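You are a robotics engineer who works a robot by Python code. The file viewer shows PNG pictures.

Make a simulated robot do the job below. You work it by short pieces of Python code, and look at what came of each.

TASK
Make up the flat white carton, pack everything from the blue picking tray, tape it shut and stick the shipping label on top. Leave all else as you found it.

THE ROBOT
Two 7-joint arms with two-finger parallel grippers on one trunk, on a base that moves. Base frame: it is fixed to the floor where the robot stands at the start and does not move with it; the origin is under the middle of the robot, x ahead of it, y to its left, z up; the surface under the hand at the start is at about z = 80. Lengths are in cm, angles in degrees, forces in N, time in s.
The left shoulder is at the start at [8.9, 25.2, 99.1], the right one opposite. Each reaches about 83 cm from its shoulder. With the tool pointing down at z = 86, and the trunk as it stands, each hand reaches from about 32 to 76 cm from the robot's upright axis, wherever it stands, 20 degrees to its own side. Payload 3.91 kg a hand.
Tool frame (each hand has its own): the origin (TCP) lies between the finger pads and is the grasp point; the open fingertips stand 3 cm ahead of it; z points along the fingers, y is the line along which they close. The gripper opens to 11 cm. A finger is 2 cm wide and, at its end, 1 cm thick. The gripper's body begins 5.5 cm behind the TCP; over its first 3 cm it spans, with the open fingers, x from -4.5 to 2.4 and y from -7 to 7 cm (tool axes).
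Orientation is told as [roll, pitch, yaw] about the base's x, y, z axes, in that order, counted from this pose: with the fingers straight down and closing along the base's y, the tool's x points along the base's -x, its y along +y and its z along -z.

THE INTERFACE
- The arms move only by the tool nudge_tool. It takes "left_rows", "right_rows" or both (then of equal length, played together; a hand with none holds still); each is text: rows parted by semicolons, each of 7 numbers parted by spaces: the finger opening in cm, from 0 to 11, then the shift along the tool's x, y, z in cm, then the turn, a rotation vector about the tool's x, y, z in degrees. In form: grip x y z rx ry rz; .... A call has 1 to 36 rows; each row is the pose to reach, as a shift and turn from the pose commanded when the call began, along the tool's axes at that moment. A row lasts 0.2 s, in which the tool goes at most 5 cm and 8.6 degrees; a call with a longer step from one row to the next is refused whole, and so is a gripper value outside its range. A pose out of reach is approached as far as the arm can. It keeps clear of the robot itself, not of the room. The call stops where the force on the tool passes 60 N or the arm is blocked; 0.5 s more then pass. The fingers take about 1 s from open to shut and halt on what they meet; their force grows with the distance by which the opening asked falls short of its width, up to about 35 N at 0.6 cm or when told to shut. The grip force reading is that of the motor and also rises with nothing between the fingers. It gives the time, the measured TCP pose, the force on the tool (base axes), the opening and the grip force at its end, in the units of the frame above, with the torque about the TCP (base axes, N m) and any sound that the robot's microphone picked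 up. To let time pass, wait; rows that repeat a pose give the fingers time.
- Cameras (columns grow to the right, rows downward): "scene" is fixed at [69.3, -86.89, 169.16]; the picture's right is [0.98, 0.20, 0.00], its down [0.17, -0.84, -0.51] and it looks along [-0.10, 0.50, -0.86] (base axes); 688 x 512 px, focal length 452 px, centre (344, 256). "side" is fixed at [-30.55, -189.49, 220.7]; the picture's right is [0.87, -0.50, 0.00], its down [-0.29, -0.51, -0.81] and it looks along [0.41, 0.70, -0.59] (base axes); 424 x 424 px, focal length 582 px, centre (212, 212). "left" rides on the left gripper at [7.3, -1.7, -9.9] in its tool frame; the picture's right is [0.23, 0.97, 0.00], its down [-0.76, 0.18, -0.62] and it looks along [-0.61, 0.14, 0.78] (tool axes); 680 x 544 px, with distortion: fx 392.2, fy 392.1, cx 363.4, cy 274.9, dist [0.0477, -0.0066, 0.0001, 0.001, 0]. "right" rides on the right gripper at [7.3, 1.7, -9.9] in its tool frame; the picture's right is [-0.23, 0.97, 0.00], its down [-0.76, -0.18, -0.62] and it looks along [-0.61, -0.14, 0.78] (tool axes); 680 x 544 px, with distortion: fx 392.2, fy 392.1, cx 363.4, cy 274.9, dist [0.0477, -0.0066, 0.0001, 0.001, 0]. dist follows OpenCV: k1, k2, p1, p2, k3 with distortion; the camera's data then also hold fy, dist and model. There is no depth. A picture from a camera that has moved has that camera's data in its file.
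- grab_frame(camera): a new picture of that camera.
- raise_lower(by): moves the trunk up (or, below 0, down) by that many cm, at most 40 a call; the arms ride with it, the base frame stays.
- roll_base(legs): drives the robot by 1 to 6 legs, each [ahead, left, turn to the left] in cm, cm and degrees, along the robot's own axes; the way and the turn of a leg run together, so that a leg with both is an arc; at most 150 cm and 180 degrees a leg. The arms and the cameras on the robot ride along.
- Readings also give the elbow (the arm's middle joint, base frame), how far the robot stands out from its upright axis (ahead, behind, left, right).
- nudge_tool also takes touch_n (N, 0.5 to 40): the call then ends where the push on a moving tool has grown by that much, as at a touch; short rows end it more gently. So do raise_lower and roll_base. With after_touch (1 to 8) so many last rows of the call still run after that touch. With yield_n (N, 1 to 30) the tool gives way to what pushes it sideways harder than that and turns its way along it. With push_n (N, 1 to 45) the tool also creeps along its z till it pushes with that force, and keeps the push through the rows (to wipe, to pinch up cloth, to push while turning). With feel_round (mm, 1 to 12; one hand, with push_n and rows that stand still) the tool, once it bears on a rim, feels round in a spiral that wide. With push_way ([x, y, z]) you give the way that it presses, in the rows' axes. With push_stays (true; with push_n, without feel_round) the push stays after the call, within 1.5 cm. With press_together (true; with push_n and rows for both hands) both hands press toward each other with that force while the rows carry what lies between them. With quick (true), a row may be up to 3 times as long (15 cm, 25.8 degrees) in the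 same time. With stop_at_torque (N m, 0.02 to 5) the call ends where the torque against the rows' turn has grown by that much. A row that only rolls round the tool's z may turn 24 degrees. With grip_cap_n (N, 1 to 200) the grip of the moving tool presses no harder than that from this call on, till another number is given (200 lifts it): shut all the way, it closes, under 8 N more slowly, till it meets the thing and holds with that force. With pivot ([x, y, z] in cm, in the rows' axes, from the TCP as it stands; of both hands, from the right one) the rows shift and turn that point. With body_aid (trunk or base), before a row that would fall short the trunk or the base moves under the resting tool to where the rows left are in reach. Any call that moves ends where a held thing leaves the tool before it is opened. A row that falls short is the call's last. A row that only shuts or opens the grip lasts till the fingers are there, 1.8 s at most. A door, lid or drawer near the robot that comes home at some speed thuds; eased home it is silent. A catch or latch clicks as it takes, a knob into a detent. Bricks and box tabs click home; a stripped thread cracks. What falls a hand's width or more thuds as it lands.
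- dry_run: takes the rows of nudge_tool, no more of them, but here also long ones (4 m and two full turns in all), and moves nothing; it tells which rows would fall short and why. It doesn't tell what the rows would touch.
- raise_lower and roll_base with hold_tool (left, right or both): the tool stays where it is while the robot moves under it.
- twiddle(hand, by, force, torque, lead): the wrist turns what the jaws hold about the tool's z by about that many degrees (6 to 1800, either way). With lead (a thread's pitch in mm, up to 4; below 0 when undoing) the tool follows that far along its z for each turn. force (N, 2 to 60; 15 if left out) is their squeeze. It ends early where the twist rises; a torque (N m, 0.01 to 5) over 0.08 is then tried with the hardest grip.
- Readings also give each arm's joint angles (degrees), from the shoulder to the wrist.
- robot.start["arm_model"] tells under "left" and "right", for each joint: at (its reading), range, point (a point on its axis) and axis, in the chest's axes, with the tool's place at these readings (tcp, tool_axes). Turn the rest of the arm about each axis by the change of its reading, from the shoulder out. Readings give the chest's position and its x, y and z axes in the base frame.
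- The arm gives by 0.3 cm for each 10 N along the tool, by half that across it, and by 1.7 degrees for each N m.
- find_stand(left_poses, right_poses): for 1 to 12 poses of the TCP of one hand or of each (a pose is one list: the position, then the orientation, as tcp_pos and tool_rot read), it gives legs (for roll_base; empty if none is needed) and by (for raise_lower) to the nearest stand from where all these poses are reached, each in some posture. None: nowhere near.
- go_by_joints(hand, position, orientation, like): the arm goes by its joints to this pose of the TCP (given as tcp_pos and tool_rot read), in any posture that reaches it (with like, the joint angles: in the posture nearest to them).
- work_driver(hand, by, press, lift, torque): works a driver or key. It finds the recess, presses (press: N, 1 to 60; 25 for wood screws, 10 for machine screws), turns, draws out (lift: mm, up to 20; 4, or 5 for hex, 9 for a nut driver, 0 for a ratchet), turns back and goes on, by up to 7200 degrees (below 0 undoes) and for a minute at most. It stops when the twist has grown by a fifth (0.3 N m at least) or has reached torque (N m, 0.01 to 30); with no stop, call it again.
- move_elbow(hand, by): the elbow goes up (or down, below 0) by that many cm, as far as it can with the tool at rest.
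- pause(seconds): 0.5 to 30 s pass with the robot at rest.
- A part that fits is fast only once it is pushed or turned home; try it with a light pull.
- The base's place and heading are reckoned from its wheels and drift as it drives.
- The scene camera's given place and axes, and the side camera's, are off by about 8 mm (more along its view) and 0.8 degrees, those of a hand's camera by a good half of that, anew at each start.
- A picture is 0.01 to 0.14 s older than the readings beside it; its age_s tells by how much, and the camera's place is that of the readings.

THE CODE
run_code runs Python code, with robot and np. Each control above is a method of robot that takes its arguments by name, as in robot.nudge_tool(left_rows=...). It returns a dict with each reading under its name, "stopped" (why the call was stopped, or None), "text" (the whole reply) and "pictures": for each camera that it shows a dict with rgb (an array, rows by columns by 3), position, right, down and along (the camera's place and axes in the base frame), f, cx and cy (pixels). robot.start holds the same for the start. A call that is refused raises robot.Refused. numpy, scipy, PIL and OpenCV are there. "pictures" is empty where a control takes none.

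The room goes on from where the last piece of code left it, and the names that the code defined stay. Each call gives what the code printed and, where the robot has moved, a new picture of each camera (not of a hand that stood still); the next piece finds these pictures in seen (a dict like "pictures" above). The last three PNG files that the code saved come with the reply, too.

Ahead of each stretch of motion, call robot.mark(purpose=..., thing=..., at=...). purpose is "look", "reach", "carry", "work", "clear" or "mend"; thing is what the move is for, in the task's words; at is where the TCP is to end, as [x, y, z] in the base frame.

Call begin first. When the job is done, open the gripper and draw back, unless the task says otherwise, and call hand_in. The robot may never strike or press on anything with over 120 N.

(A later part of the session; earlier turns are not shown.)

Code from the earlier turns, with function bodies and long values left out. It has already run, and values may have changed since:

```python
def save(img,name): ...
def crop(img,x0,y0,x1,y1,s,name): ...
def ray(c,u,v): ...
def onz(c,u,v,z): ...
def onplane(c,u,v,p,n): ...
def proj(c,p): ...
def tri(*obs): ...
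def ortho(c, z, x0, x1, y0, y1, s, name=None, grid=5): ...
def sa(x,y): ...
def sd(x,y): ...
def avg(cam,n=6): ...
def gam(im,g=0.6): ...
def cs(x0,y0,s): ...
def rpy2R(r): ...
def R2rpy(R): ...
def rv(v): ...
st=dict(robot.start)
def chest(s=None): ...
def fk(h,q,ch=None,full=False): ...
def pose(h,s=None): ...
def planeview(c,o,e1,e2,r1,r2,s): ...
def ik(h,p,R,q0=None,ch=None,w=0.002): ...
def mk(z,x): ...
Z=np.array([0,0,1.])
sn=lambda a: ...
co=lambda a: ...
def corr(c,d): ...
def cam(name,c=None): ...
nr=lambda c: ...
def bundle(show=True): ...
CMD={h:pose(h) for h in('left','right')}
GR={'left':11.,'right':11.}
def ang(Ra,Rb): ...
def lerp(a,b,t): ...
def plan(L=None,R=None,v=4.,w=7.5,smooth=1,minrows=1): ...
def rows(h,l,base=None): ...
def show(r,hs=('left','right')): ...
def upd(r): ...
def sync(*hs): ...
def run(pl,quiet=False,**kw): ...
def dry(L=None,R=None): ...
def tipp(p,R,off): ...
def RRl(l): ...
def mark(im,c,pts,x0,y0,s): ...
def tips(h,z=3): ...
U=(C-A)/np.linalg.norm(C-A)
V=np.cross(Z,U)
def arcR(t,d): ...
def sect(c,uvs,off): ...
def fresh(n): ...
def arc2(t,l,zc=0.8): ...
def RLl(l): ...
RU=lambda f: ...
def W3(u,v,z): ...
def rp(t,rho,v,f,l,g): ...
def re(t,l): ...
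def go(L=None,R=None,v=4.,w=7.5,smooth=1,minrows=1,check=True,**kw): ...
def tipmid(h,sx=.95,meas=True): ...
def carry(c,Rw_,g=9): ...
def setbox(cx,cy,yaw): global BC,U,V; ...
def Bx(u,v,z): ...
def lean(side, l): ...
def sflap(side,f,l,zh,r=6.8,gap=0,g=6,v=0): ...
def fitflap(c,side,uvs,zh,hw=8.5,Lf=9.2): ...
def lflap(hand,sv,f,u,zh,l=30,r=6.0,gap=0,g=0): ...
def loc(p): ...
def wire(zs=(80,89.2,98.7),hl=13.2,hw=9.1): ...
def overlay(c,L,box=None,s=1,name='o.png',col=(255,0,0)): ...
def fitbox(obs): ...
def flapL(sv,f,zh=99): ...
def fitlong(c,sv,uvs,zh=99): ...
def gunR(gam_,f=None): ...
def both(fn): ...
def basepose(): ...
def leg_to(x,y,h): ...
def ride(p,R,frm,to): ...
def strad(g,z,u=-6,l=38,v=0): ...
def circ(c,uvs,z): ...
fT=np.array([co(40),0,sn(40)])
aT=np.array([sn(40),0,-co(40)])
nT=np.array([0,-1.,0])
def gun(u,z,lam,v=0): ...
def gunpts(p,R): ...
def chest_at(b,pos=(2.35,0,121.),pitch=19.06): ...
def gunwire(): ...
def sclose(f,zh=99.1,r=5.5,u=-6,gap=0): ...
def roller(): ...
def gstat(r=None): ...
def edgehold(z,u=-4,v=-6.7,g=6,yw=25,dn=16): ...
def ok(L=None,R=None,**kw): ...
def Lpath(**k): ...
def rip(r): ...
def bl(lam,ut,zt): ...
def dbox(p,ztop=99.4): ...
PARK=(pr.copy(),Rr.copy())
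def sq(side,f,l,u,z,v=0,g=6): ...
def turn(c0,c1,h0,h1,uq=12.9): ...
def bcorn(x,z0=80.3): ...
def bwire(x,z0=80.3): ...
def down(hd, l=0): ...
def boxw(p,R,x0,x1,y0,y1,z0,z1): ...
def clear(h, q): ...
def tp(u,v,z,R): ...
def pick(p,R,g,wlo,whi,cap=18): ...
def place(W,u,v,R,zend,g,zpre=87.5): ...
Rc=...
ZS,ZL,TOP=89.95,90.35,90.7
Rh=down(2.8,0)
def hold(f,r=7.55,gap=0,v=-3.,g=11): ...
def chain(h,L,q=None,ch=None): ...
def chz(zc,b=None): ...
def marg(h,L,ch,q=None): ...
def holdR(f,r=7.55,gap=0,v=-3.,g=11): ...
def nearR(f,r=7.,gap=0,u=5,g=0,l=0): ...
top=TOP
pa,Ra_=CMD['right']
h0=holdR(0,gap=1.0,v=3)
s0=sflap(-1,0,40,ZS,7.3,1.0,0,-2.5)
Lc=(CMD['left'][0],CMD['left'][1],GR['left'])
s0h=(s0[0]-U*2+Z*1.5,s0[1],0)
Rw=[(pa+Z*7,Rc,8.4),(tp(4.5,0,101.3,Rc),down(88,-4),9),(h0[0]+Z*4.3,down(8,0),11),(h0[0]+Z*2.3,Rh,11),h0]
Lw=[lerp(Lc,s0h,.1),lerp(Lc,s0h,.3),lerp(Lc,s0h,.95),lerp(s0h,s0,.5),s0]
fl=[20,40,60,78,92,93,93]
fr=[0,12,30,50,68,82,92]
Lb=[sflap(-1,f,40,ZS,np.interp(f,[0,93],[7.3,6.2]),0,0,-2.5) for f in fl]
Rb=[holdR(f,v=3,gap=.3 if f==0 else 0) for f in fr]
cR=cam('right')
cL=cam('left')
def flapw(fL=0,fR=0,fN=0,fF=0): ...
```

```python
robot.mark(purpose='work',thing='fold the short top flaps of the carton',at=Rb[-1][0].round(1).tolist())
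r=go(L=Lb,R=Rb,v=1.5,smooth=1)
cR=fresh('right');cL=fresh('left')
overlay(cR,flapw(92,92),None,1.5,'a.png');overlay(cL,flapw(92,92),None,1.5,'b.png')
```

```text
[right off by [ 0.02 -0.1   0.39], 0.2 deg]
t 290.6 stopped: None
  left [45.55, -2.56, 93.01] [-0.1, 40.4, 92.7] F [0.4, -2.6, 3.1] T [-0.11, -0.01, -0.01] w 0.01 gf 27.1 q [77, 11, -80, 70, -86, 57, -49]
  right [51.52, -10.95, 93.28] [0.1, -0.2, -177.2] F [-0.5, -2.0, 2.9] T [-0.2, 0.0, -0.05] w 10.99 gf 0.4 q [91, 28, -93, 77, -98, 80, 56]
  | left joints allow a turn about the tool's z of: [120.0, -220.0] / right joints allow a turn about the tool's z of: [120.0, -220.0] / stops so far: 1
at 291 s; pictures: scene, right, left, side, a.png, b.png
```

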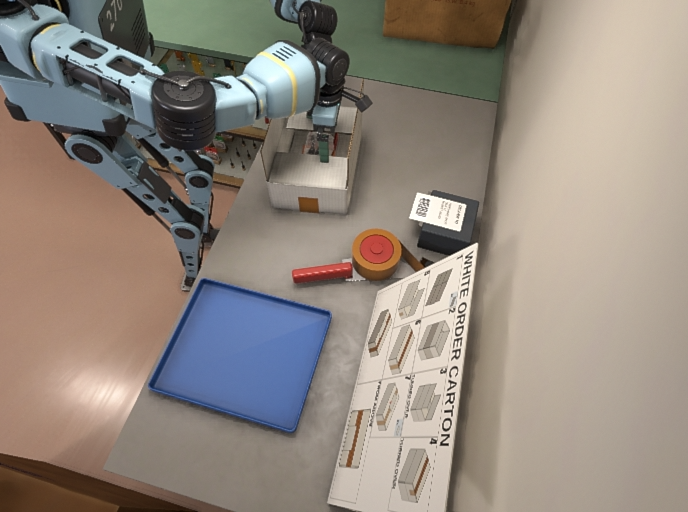

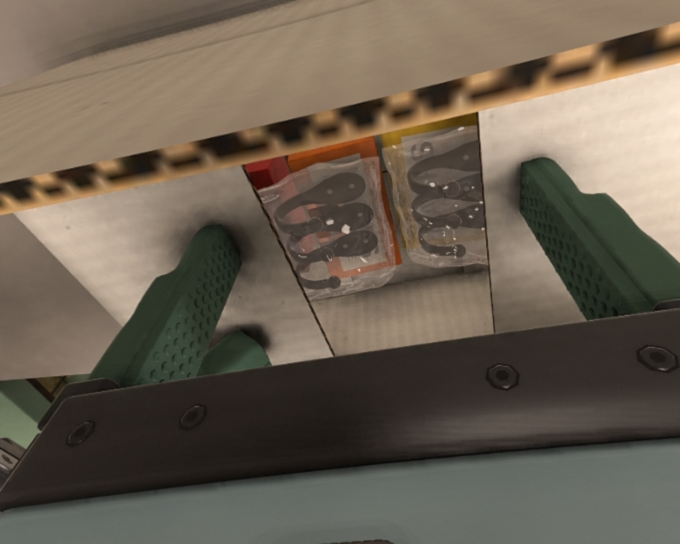

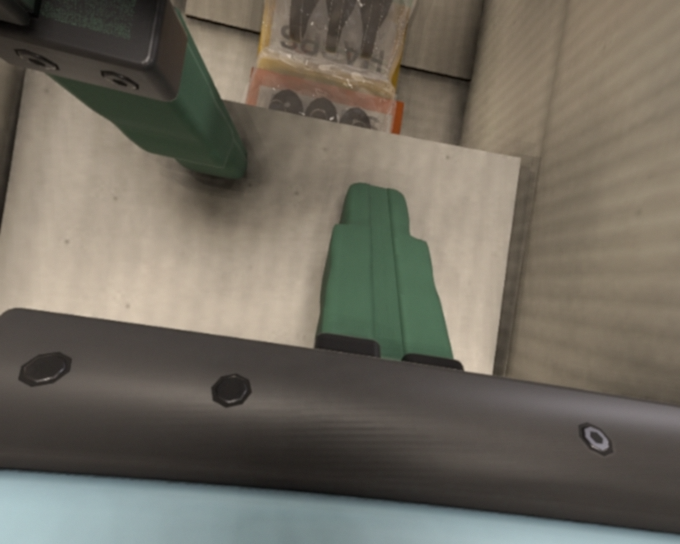

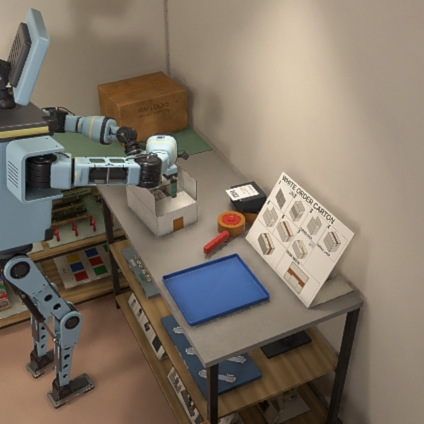

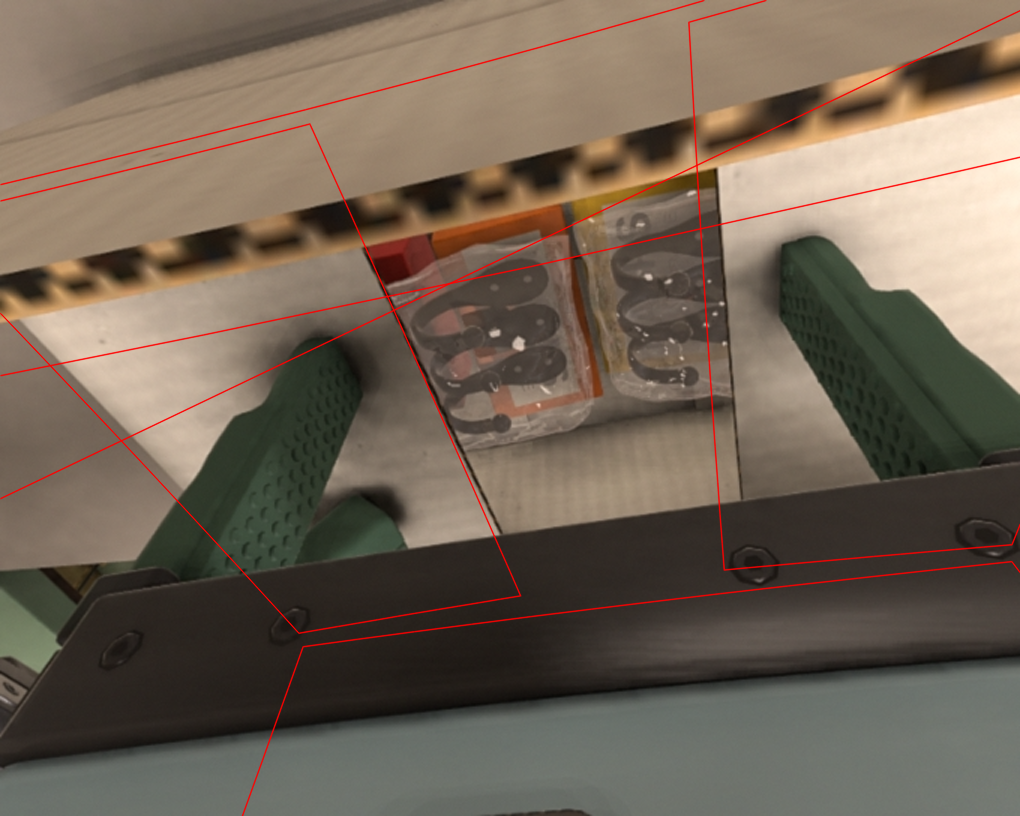

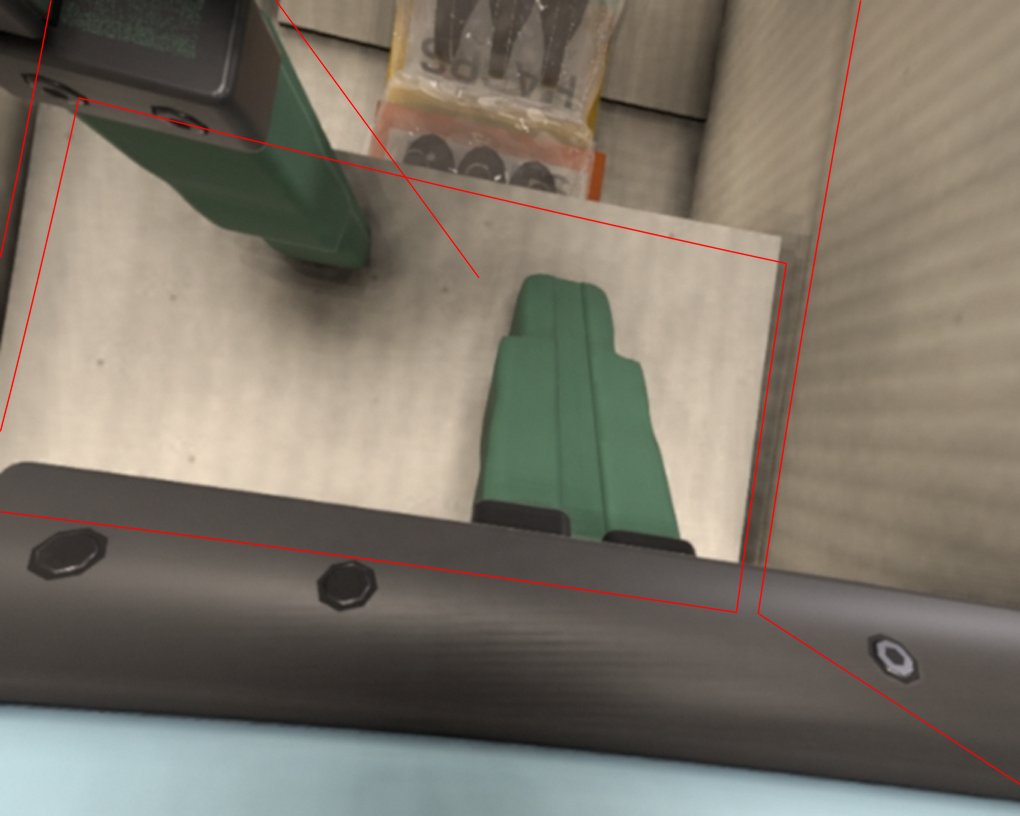

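```python
setbox(48.7,-11.25,2.8)
pr_=CMD['right'][0]-Z*.65
Rl42=lean(-1,42)
def lt(u,v,z,l=42,g=0): R=lean(-1,l);return (tipp(Bx(u,v,z),R,[-.95,0,3]),R,g)
n0=lflap(-1,-1,0,-6.5,ZL-.1,42,7.0,gap=.7)
Lw=[lt(-8.3,-2.7,92,40),lt(-8.5,-3,97.5),lt(-7.5,-6.5,101),lt(-6.8,-10.3,101),lt(-6.5,-11.2,98.8),n0]
fs=[0,15,30,45,60,75,84,90]
Lb=[lflap(-1,-1,f,-6.5,ZL,42,np.interp(f,[0,90],[6.9,6.3])) for f in fs]
Rw=[(pr_,Rh,11)]*len(Lw)
print(ok(L=Lw+Lb,R=Rw+Rw[:1]*len(Lb)))
robot.mark(purpose='reach',thing='near long top flap of the carton',at=n0[0].round(1).tolist())
r=go(L=Lw,R=Rw,v=3,smooth=1)
robot.mark(purpose='work',thing='fold the near long top flap',at=Lb[-1][0].round(1).tolist())
r=go(L=Lb[:4],v=1.3,smooth=1)
if np.linalg.norm(st['left_force'])<12: r=go(L=Lb[4:],v=1.3,smooth=1)
cR=fresh('right');cL=fresh('left')
overlay(cL,flapw(92,92,90),None,1.5,'b.png');print(st['right_force'],pose('right')[0])
```

```text
every row is in reach
  [right off by [ 0.03 -0.17  0.54], 0.2 deg]
t 293.0 stopped: None
  left [37.77, -4.13, 100.2] [-0.1, 41.8, 93.0] F [0.2, 0.6, 0.4] T [0.02, 0.02, -0.02] w 0.01 gf 27.6 q [81, 19, -81, 96, -92, 55, -26]
  right [51.53, -11.02, 92.78] [-0.2, -0.1, -177.1] F [0.3, -2.2, 5.0] T [-0.06, 0.02, -0.03] w 10.98 gf 0.0 q [90, 28, -93, 76, -98, 79, 56]
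  | left joints allow a turn about the tool's z of: [140.0, -200.0] / right joints allow a turn about the tool's z of: [120.0, -220.0] / stops so far: 1
t 294.4 stopped: None
  left [43.31, -3.52, 98.41] [0.7, 41.8, 93.1] F [-7.2, 0.8, 0.5] T [0.04, 0.19, -0.07] w 0.01 gf 27.1 q [80, 13, -79, 80, -86, 58, -40]
  | left joints allow a turn about the tool's z of: [130.0, -210.0] / stops so far: 1
t 295.9 stopped: None
  left [45.62, -3.53, 93.61] [0.0, 42.0, 92.8] F [-2.9, 0.2, 4.5] T [-0.04, 0.03, -0.04] w 0.01 gf 27.5 q [77, 10, -79, 69, -85, 56, -50]
  | left joints allow a turn about the tool's z of: [120.0, -270.0] / stops so far: 1
[1.7, -2.2, 5.2] [ 51.61 -10.95  92.69]
at 296 s; pictures: scene, right, left, side, b.png
```

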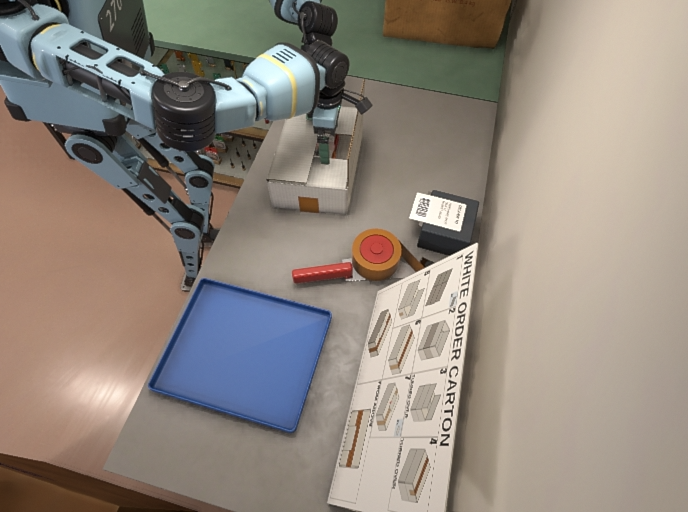

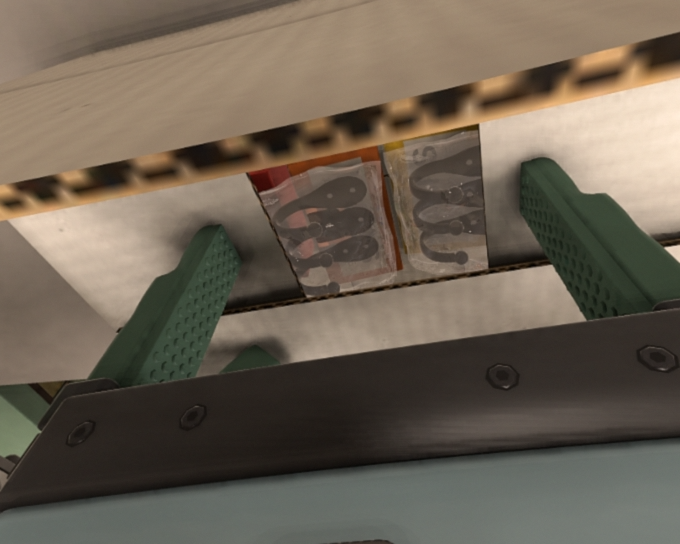

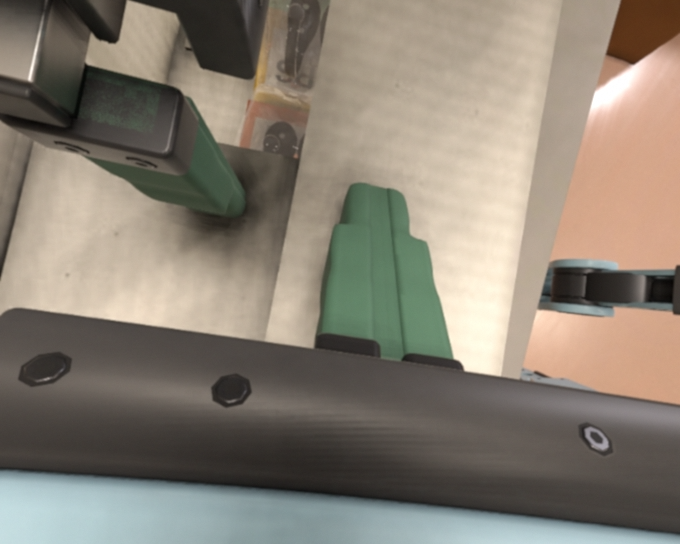

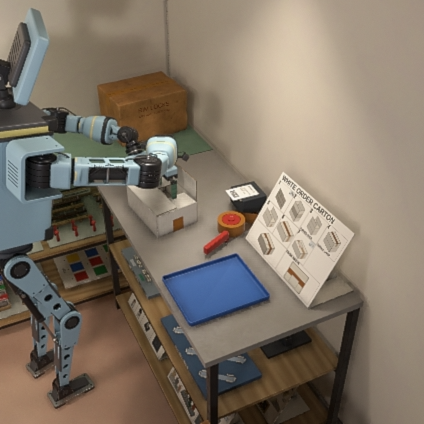

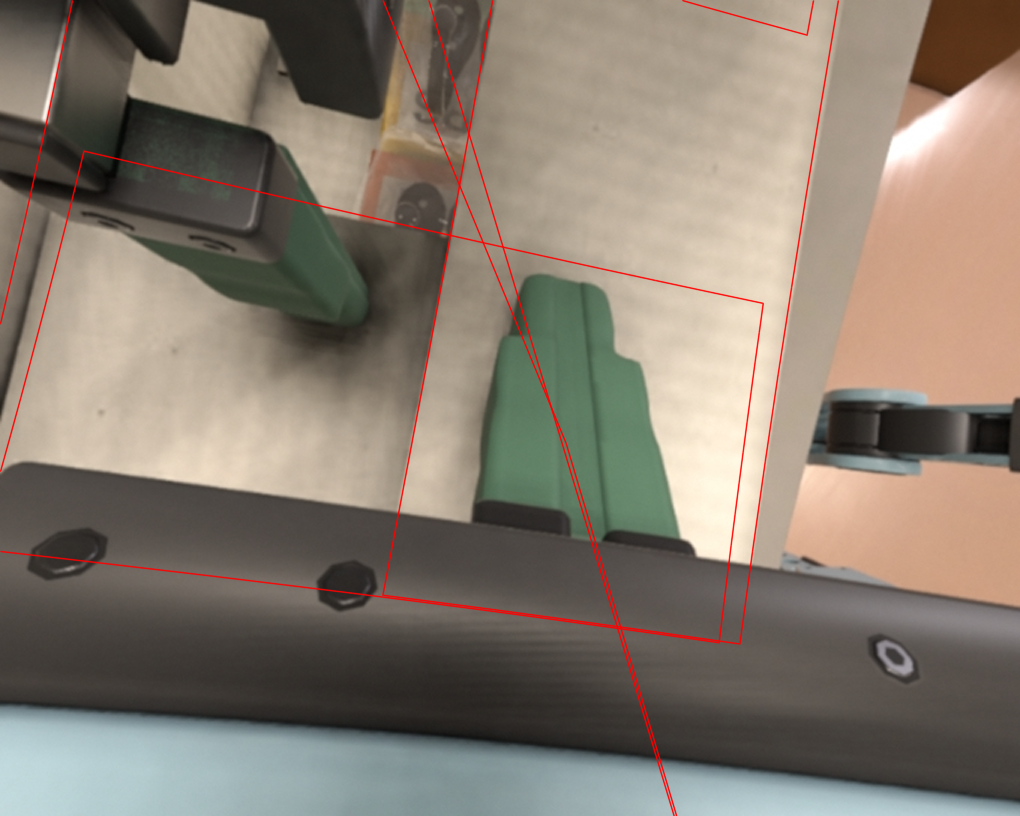

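```python
def farR(f,r=7.,gap=0,u=5.5,g=0):
    e=-V*sn(f)+Z*co(f);n=V*co(f)+Z*sn(f)
    return (tipp(Bx(u,8.95,ZL)+e*r+n*(.2+gap),Rh,[-.95,0,3]),Rh,g)
f0=farR(0,6.9,.7)
Rw=[(tp(0.2,3,91.8,Rh),Rh,11),(tp(2.5,3.5,97.5,Rh),Rh,5),(tp(4.5,7,101,Rh),Rh,1),(tp(5.5,10.5,101,Rh),Rh,0),(tp(5.5,11.3,99,Rh),Rh,0),f0]
Rb=[farR(f,np.interp(f,[0,90],[6.9,6.2])) for f in fs]
pl2=CMD['left'][0]-Z*.3
Lw=[(pl2,CMD['left'][1],0)]*len(Rw)
print(ok(L=Lw+Lw[:1]*len(Rb),R=Rw+Rb))
robot.mark(purpose='reach',thing='far long top flap of the carton',at=f0[0].round(1).tolist())
r=go(L=Lw,R=Rw,v=3,smooth=1)
robot.mark(purpose='work',thing='fold the far long top flap',at=Rb[-1][0].round(1).tolist())
r=go(R=Rb[:4],v=1.3,smooth=1)
if np.linalg.norm(st['right_force'])<12: r=go(R=Rb[4:],v=1.3,smooth=1)
cR=fresh('right');cL=fresh('left')
overlay(cL,flapw(90,90,90,90),None,1.5,'b.png');overlay(cR,flapw(90,90,90,90),None,1.5,'a.png');print(st['left_force'],pose('left')[0])
```

```text
every row is in reach
  [right off by [ 0.16 -0.12  2.12], 0.4 deg]
t 298.0 stopped: None
  left [45.63, -3.51, 93.35] [-0.2, 42.4, 92.7] F [2.2, 0.4, 5.6] T [-0.07, -0.09, 0.05] w 0.01 gf 27.7 q [76, 9, -79, 68, -84, 56, -51]
  right [59.92, -16.34, 102.37] [-0.3, 0.2, -177.1] F [1.5, -2.5, 39.0] T [-0.24, 0.31, 0.09] w 7.74 gf 13.9 q [98, 25, -88, 54, -93, 88, 36]
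  | left joints allow a turn about the tool's z of: [120.0, -270.0] / right joints allow a turn about the tool's z of: [130.0, -200.0] / stops so far: 1
  [right off by [5.49 0.2  3.96], 0.3 deg]
t 299.5 stopped: stopped in row 3 (right hand): the force on the tool passed its limit at 64 N (the readings are from after the stop); the commanded pose is now the measured one
  right [59.86, -16.28, 102.08] [0.1, 0.1, -176.9] F [-0.9, 0.0, 0.1] T [0.03, 0.02, -0.05] w 8.13 gf 0.1 q [98, 27, -88, 58, -93, 88, 38]
  | right joints allow a turn about the tool's z of: [130.0, -210.0] / stops so far: 2, the hardest at 64 N / stopped in row 3 (right hand): the force on the tool passed its limit at 64 N (the readings are from after the stop); the commanded pose is now the measured one
t 302.4 stopped: None
  right [52.53, -16.55, 93.61] [0.0, 0.6, -177.3] F [1.3, -1.7, 3.6] T [-0.03, -0.03, 0.01] w 3.14 gf 0.3 q [90, 36, -91, 79, -99, 80, 52]
  | right joints allow a turn about the tool's z of: [120.0, -220.0] / stops so far: 2, the hardest at 64 N
[-1.2, 1.3, 4.1] [45.83 -3.5  93.51]
at 304 s; hardest force stop 64 N; pictures: scene, right, side, b.png, a.png
```

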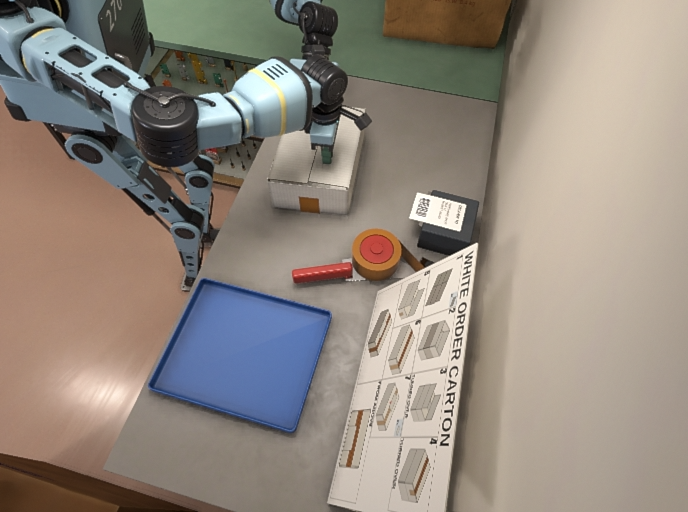

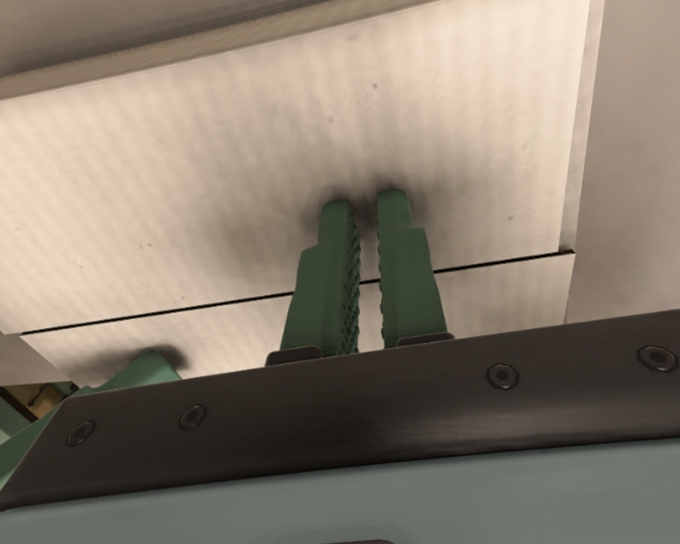

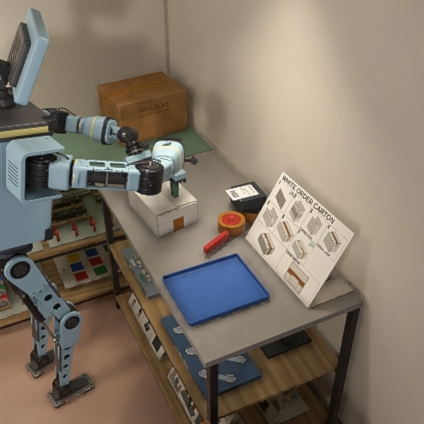

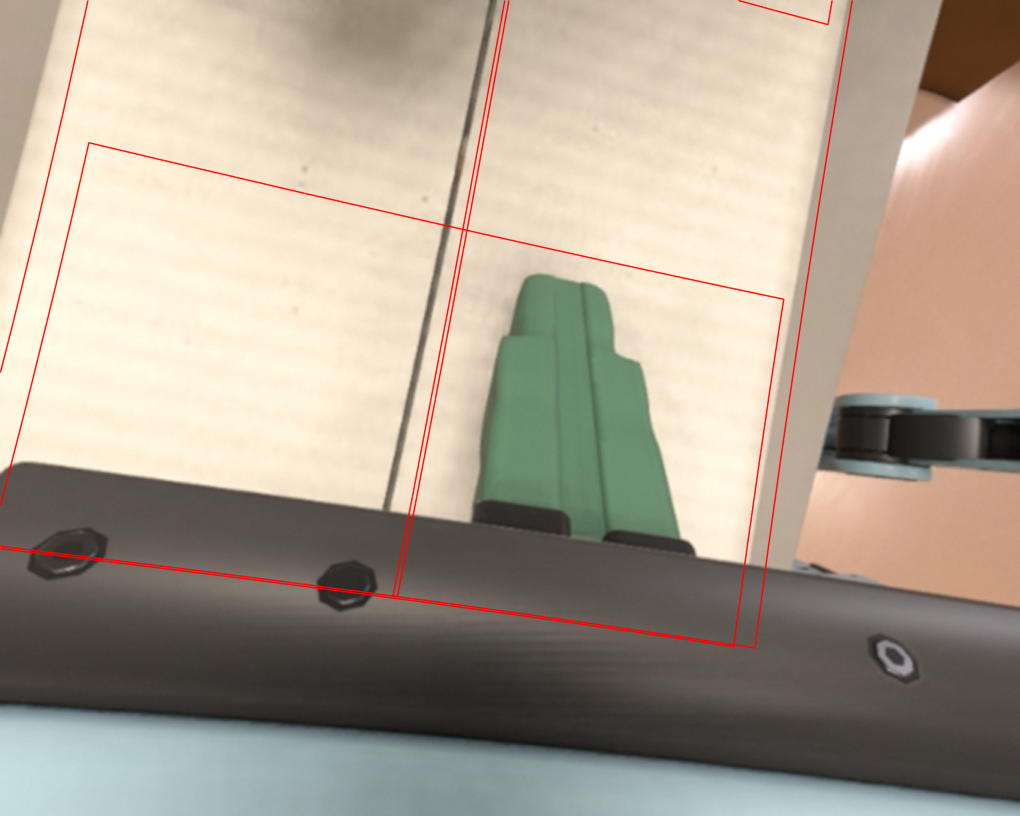

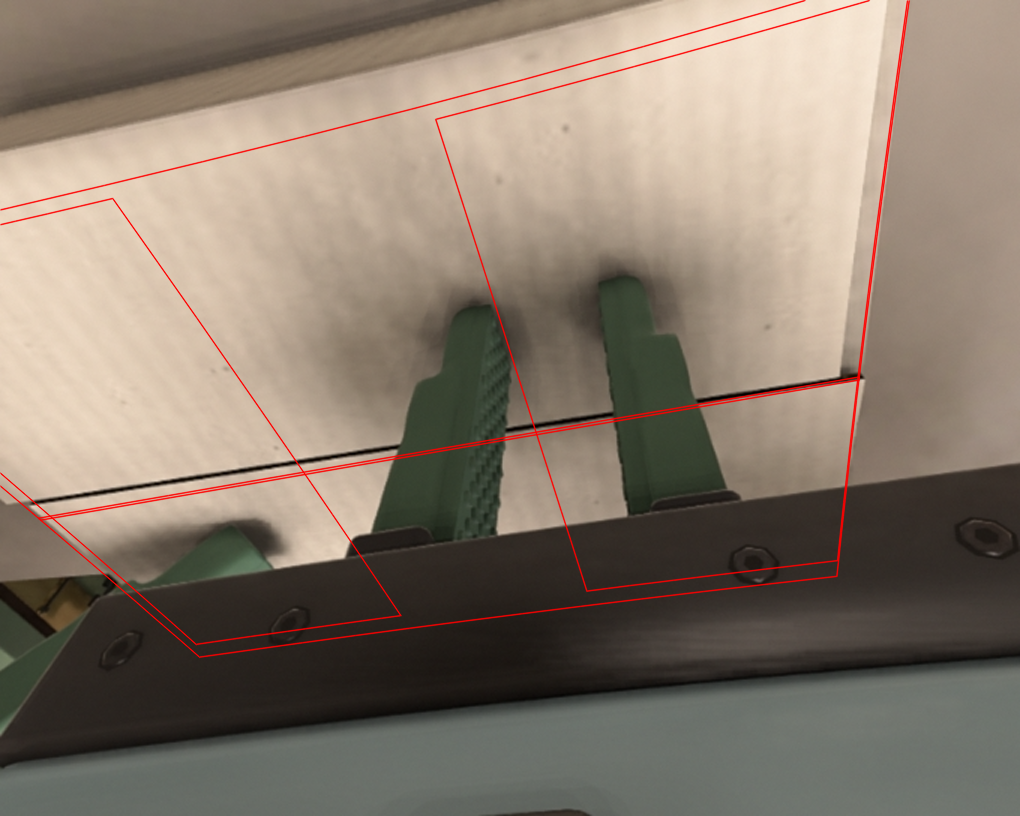

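```python
c,_=avg('scene',8);cS=cam('scene',c);c,_=avg('side',8);cD=cam('side',c)
cR=fresh('right');cL=fresh('left')
for nm,c,pts in [('R far edge',cR,[(0,101),(200,54),(400,8)]),('R seam',cR,[(22,334),(290,294),(572,252)]),('R right end far',cR,[(590,2),(560,250)]),('R right end near',cR,[(576,253),(566,320)]),('L seam',cL,[(329,2),(258,340)]),('L near edge',cL,[(558,2),(498,376)]),('L far edge',cL,[(39,2),(1,160)])]:
    print(nm,[loc(onz(c,*q,90.6)).round(2)[:2].tolist() for q in pts])
print('tips',loc(tipmid('right',0)),loc(tipmid('left',-.95)))
crop(cS['rgb'],250,80,390,230,6,'a.png');crop(cD['rgb'],115,150,215,245,9,'b.png');crop(cR['rgb'],0,0,680,400,1.6,'c.png')
```

```text
R far edge [[-4.77, 9.9], [1.77, 9.82], [7.54, 9.62]]
R seam [[-11.98, 0.87], [1.14, 0.54], [12.78, 0.26]]
R right end far [[12.39, 8.57], [12.33, 0.46]]
R right end near [[12.94, 0.17], [12.87, -3.63]]
L seam [[1.51, 0.25], [-10.96, 0.5]]
L near edge [[3.88, -8.44], [-10.88, -8.35]]
L far edge [[-1.26, 9.28], [-6.58, 9.31]]
tips [ 5.48  3.6  90.61] [-6.55 -2.45 90.66]
at 304 s; pictures: a.png, b.png, c.png
```

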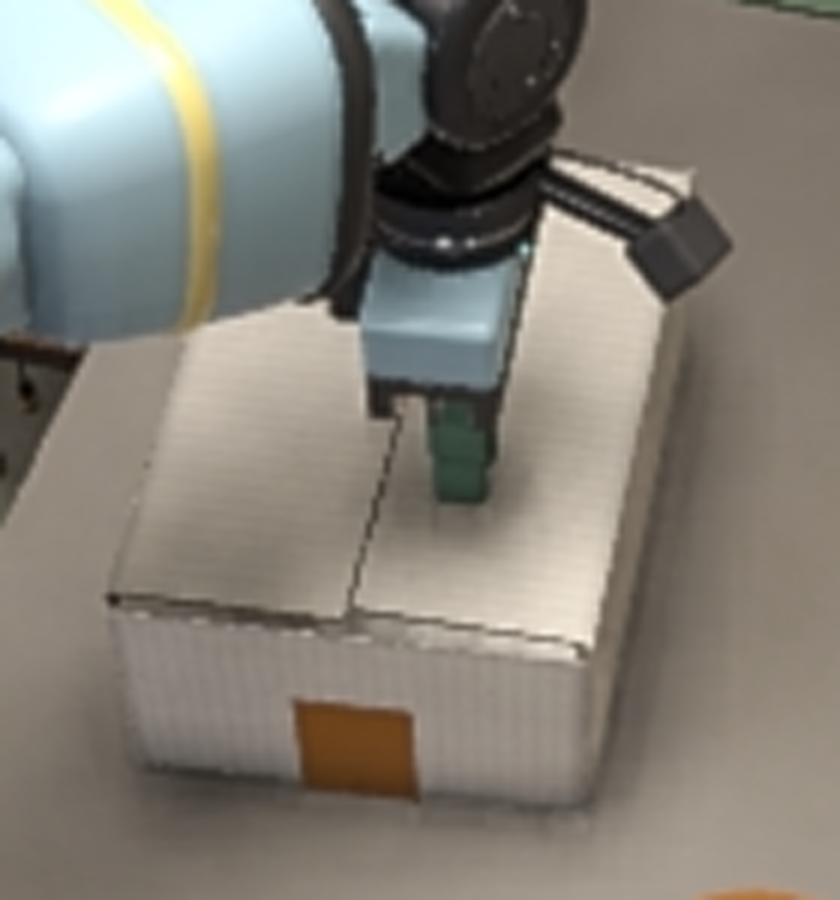

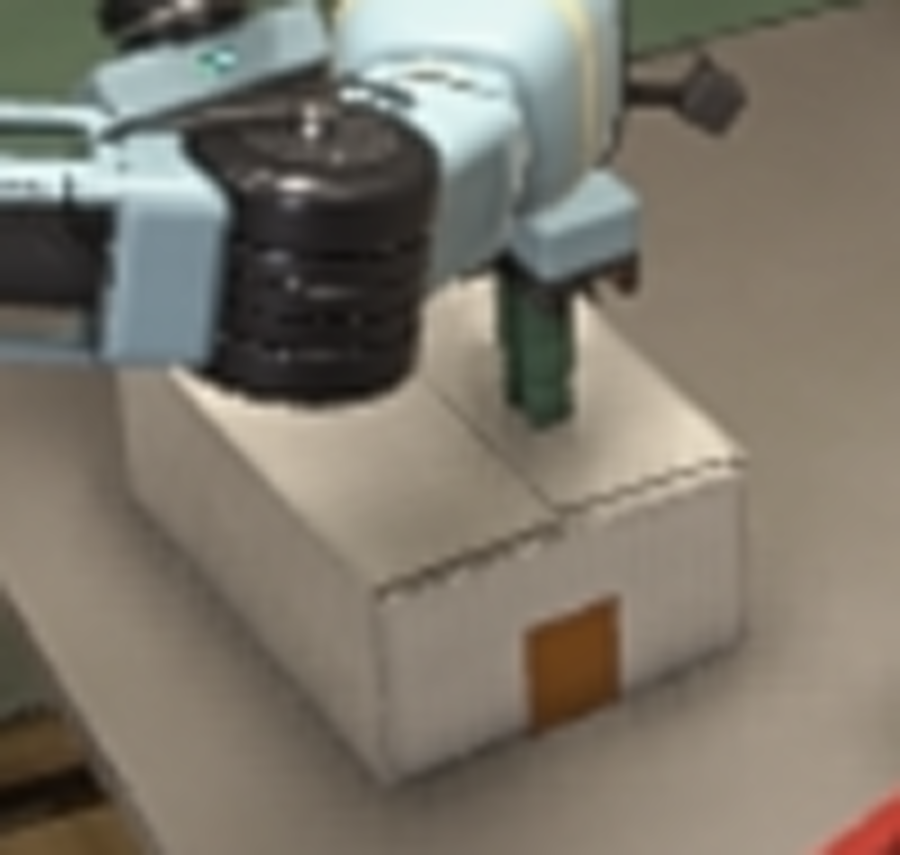

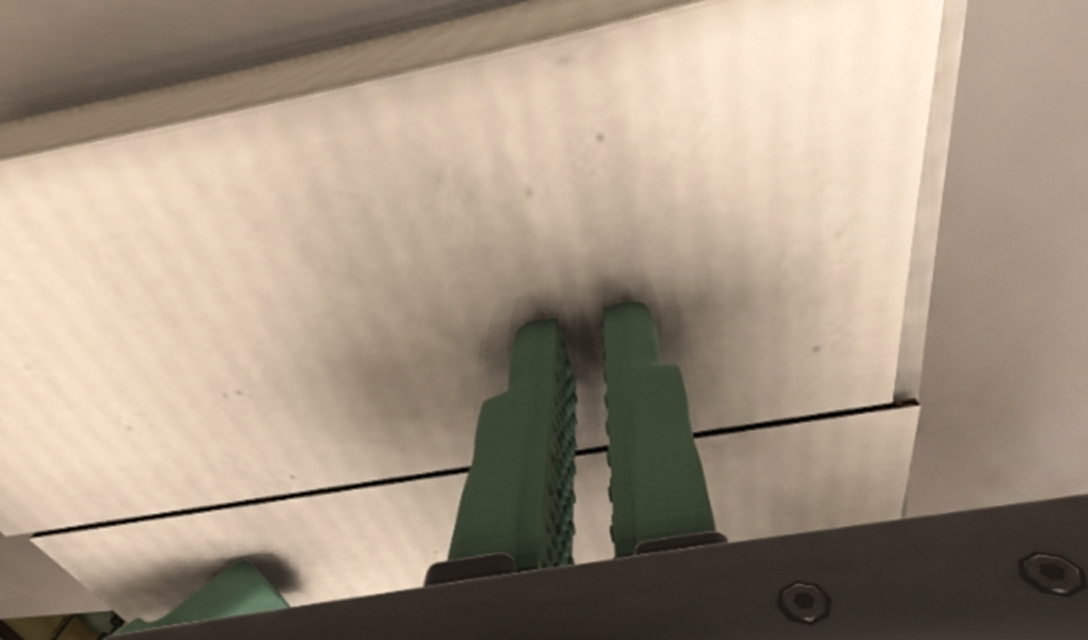

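```python
setbox(49.15,-11.2,1.7);TOP=90.5
r=robot.pause(seconds=.5) if False else None
Lw=[lt(-6.4,-2.7,90.8,41,0.5),lt(-6.2,-1.3,90.85,39.5,4),lt(-6,0,90.8,38,7),strad(7,90.3),strad(7,89.65)]
robot.mark(purpose='work',thing='hold the top flaps of the carton shut',at=Lw[-1][0].round(1).tolist())
r=go(L=Lw,v=.9,smooth=0)
print(loc(tipmid('left',-.95)),st['right_force'],st['right_width'])
cL=fresh('left');overlay(cL,flapw(90,90,90,90),None,1.5,'b.png')
```

```text
[left off by [0.17 0.18 0.75], 0.8 deg]
t 305.3 stopped: None
  left [49.11, -3.92, 93.35] [0.0, 38.8, 91.6] F [-4.6, 3.4, 13.3] T [-0.05, 0.28, -0.04] w 7.05 gf 0.3 q [79, 2, -78, 53, -82, 61, -58]
  | left joints allow a turn about the tool's z of: [110.0, -230.0] / stops so far: 2, the hardest at 64 N
[-6.14  0.17 90.42] [0.2, -0.8, 0.3] 0.01
at 305 s; pictures: scene, right, left, side, b.png
```

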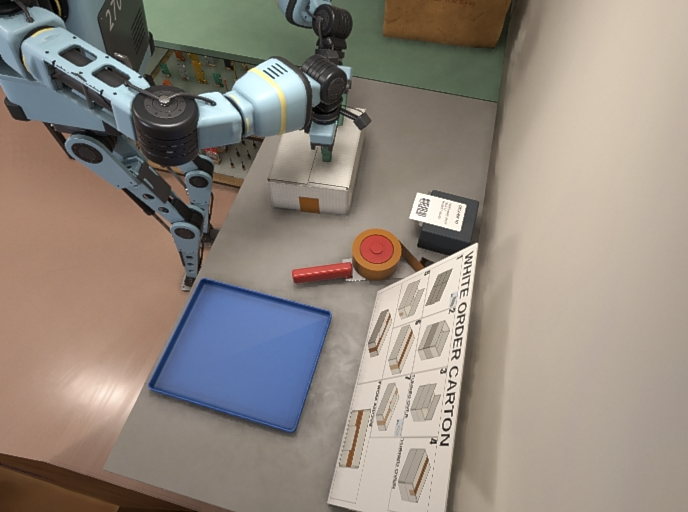

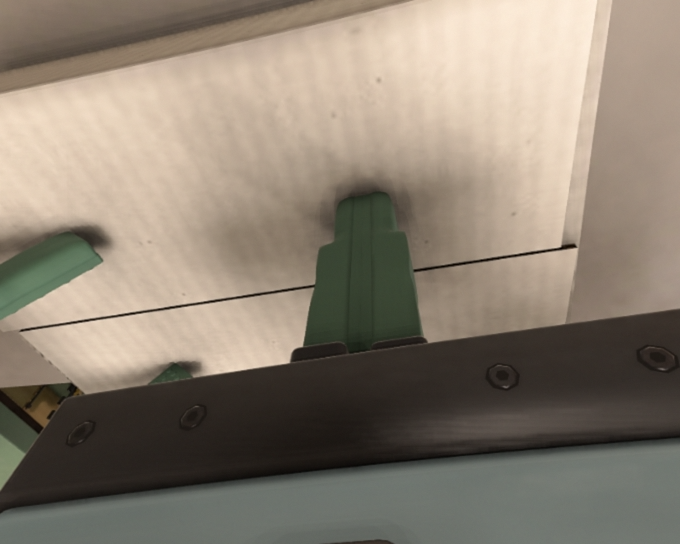

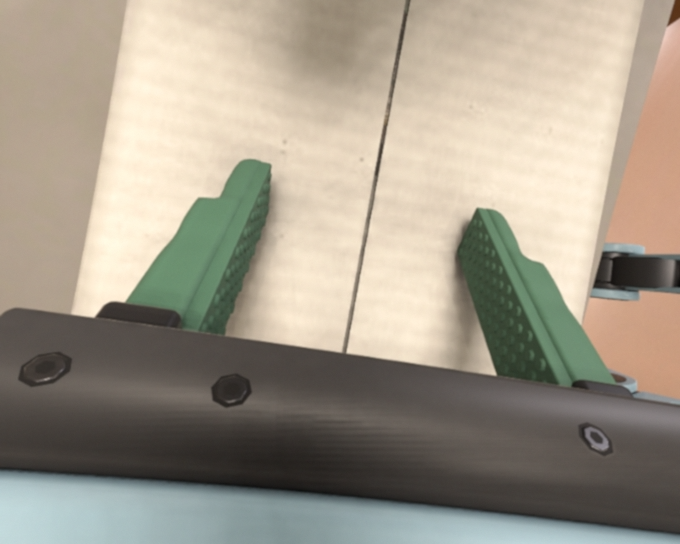

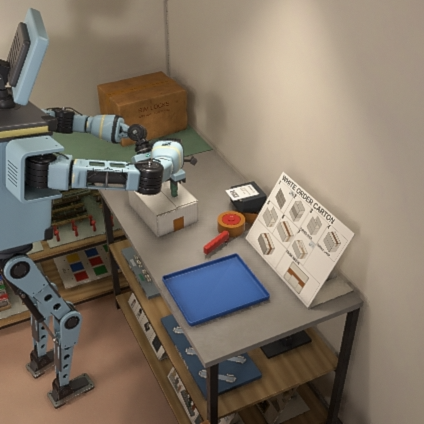

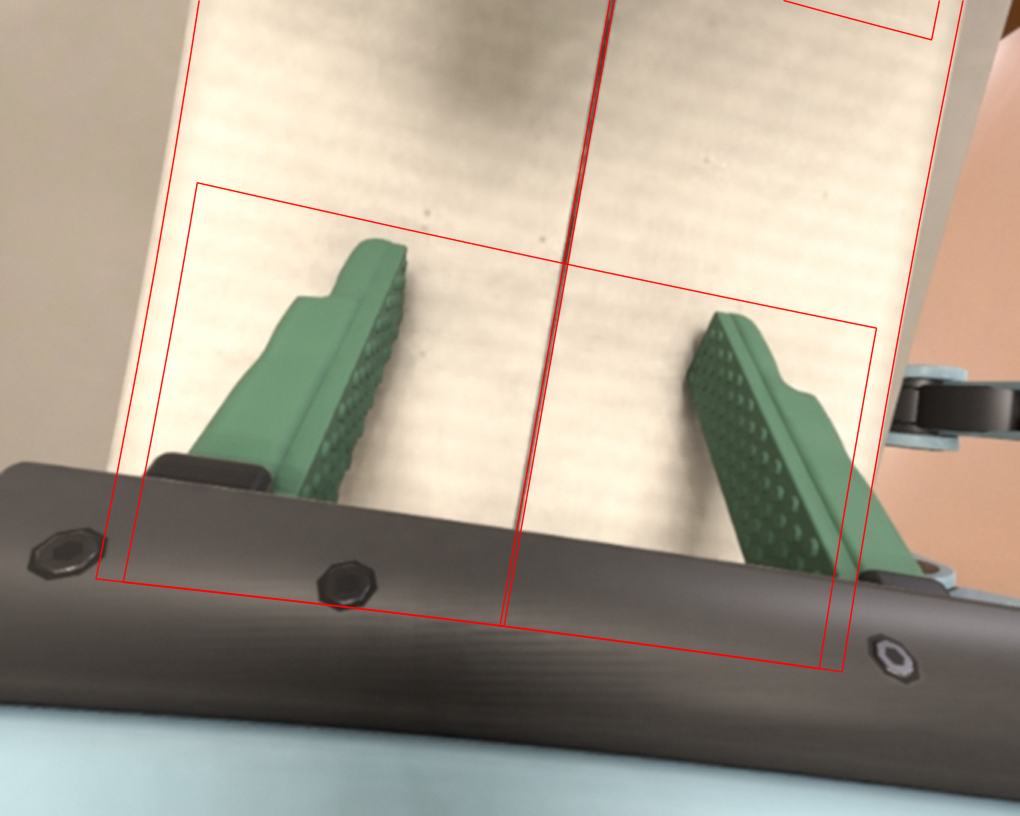

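```python
pR=CMD['right'][0];pL,RL=CMD['left']
dl=np.array([.9,-7.2,0])
PKp,PKR=PARK
Rw=[(pR+Z*3.5,Rh,1),(np.array([54,-27,99.]),down(10,-15),4),(np.array([57.3,-39.5,94.5]),down(19,-37),5.5),(PKp+Z*6.5,PKR,5.5)]
pL2=pL-Z*.35
Lw=[(pL2,RL,7),(pL2+dl*.35,RL,7),(pL2+dl*.85,RL,7),(pL2+dl,RL,7)]
print(ok(L=Lw,R=Rw))
robot.mark(purpose='reach',thing='tape gun',at=PKp.round(1).tolist())
r=go(L=Lw,R=Rw,v=2.6,smooth=1,grip_cap_n=200)
setbox(49.15+dl[0],-11.2+dl[1],1.7)
cL=fresh('left');overlay(cL,flapw(90,90,90,90),None,1.5,'b.png')
cR=fresh('right');g=gunpts(PKp,PKR);f_g,n_g,a_g=PKR@fT,PKR@nT,PKR@aT
Lg=[]
for c0,r_,w_ in((g['roller'],1.2,2.5),(g['roll'],5.3,2.4)):
    for s_ in(-1,1):
        P_=[c0+a_g*s_*w_+r_*(f_g*co(t)+n_g*sn(t)) for t in range(0,361,20)];Lg+=list(zip(P_[:-1],P_[1:]))
Lg+=[(g['hend']+n_g*s_*1.1+a_g*k_,g['hend']+f_g*12+n_g*s_*1.1+a_g*k_) for s_ in(-1,1) for k_ in (-1.5,1.5)]
overlay(cR,Lg,None,1.5,'a.png',(0,255,0))
```

```text
every row is in reach
  [left off by [0.43 0.54 1.06], 0.8 deg]
  [right off by [-0.39  0.12 -0.19], 0.4 deg]
t 308.4 stopped: None
  left [50.27, -10.76, 93.31] [-0.1, 38.8, 91.7] F [-0.4, 6.0, 21.1] T [-0.01, 0.31, -0.14] w 7.05 gf 0.6 q [80, -14, -78, 33, -81, 61, -63]
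  right [58.47, -40.96, 89.89] [-0.1, 40.6, -160.4] F [0.7, 0.3, 0.4] T [-0.01, -0.01, 0.01] w 5.49 gf 0.0 q [77, 67, -92, 80, -104, 24, 11]
  | left joints allow a turn about the tool's z of: [110.0, -230.0] / right joints allow a turn about the tool's z of: [160.0, -200.0] / stops so far: 2, the hardest at 64 N
at 308 s; pictures: scene, right, left, side, b.png, a.png
```

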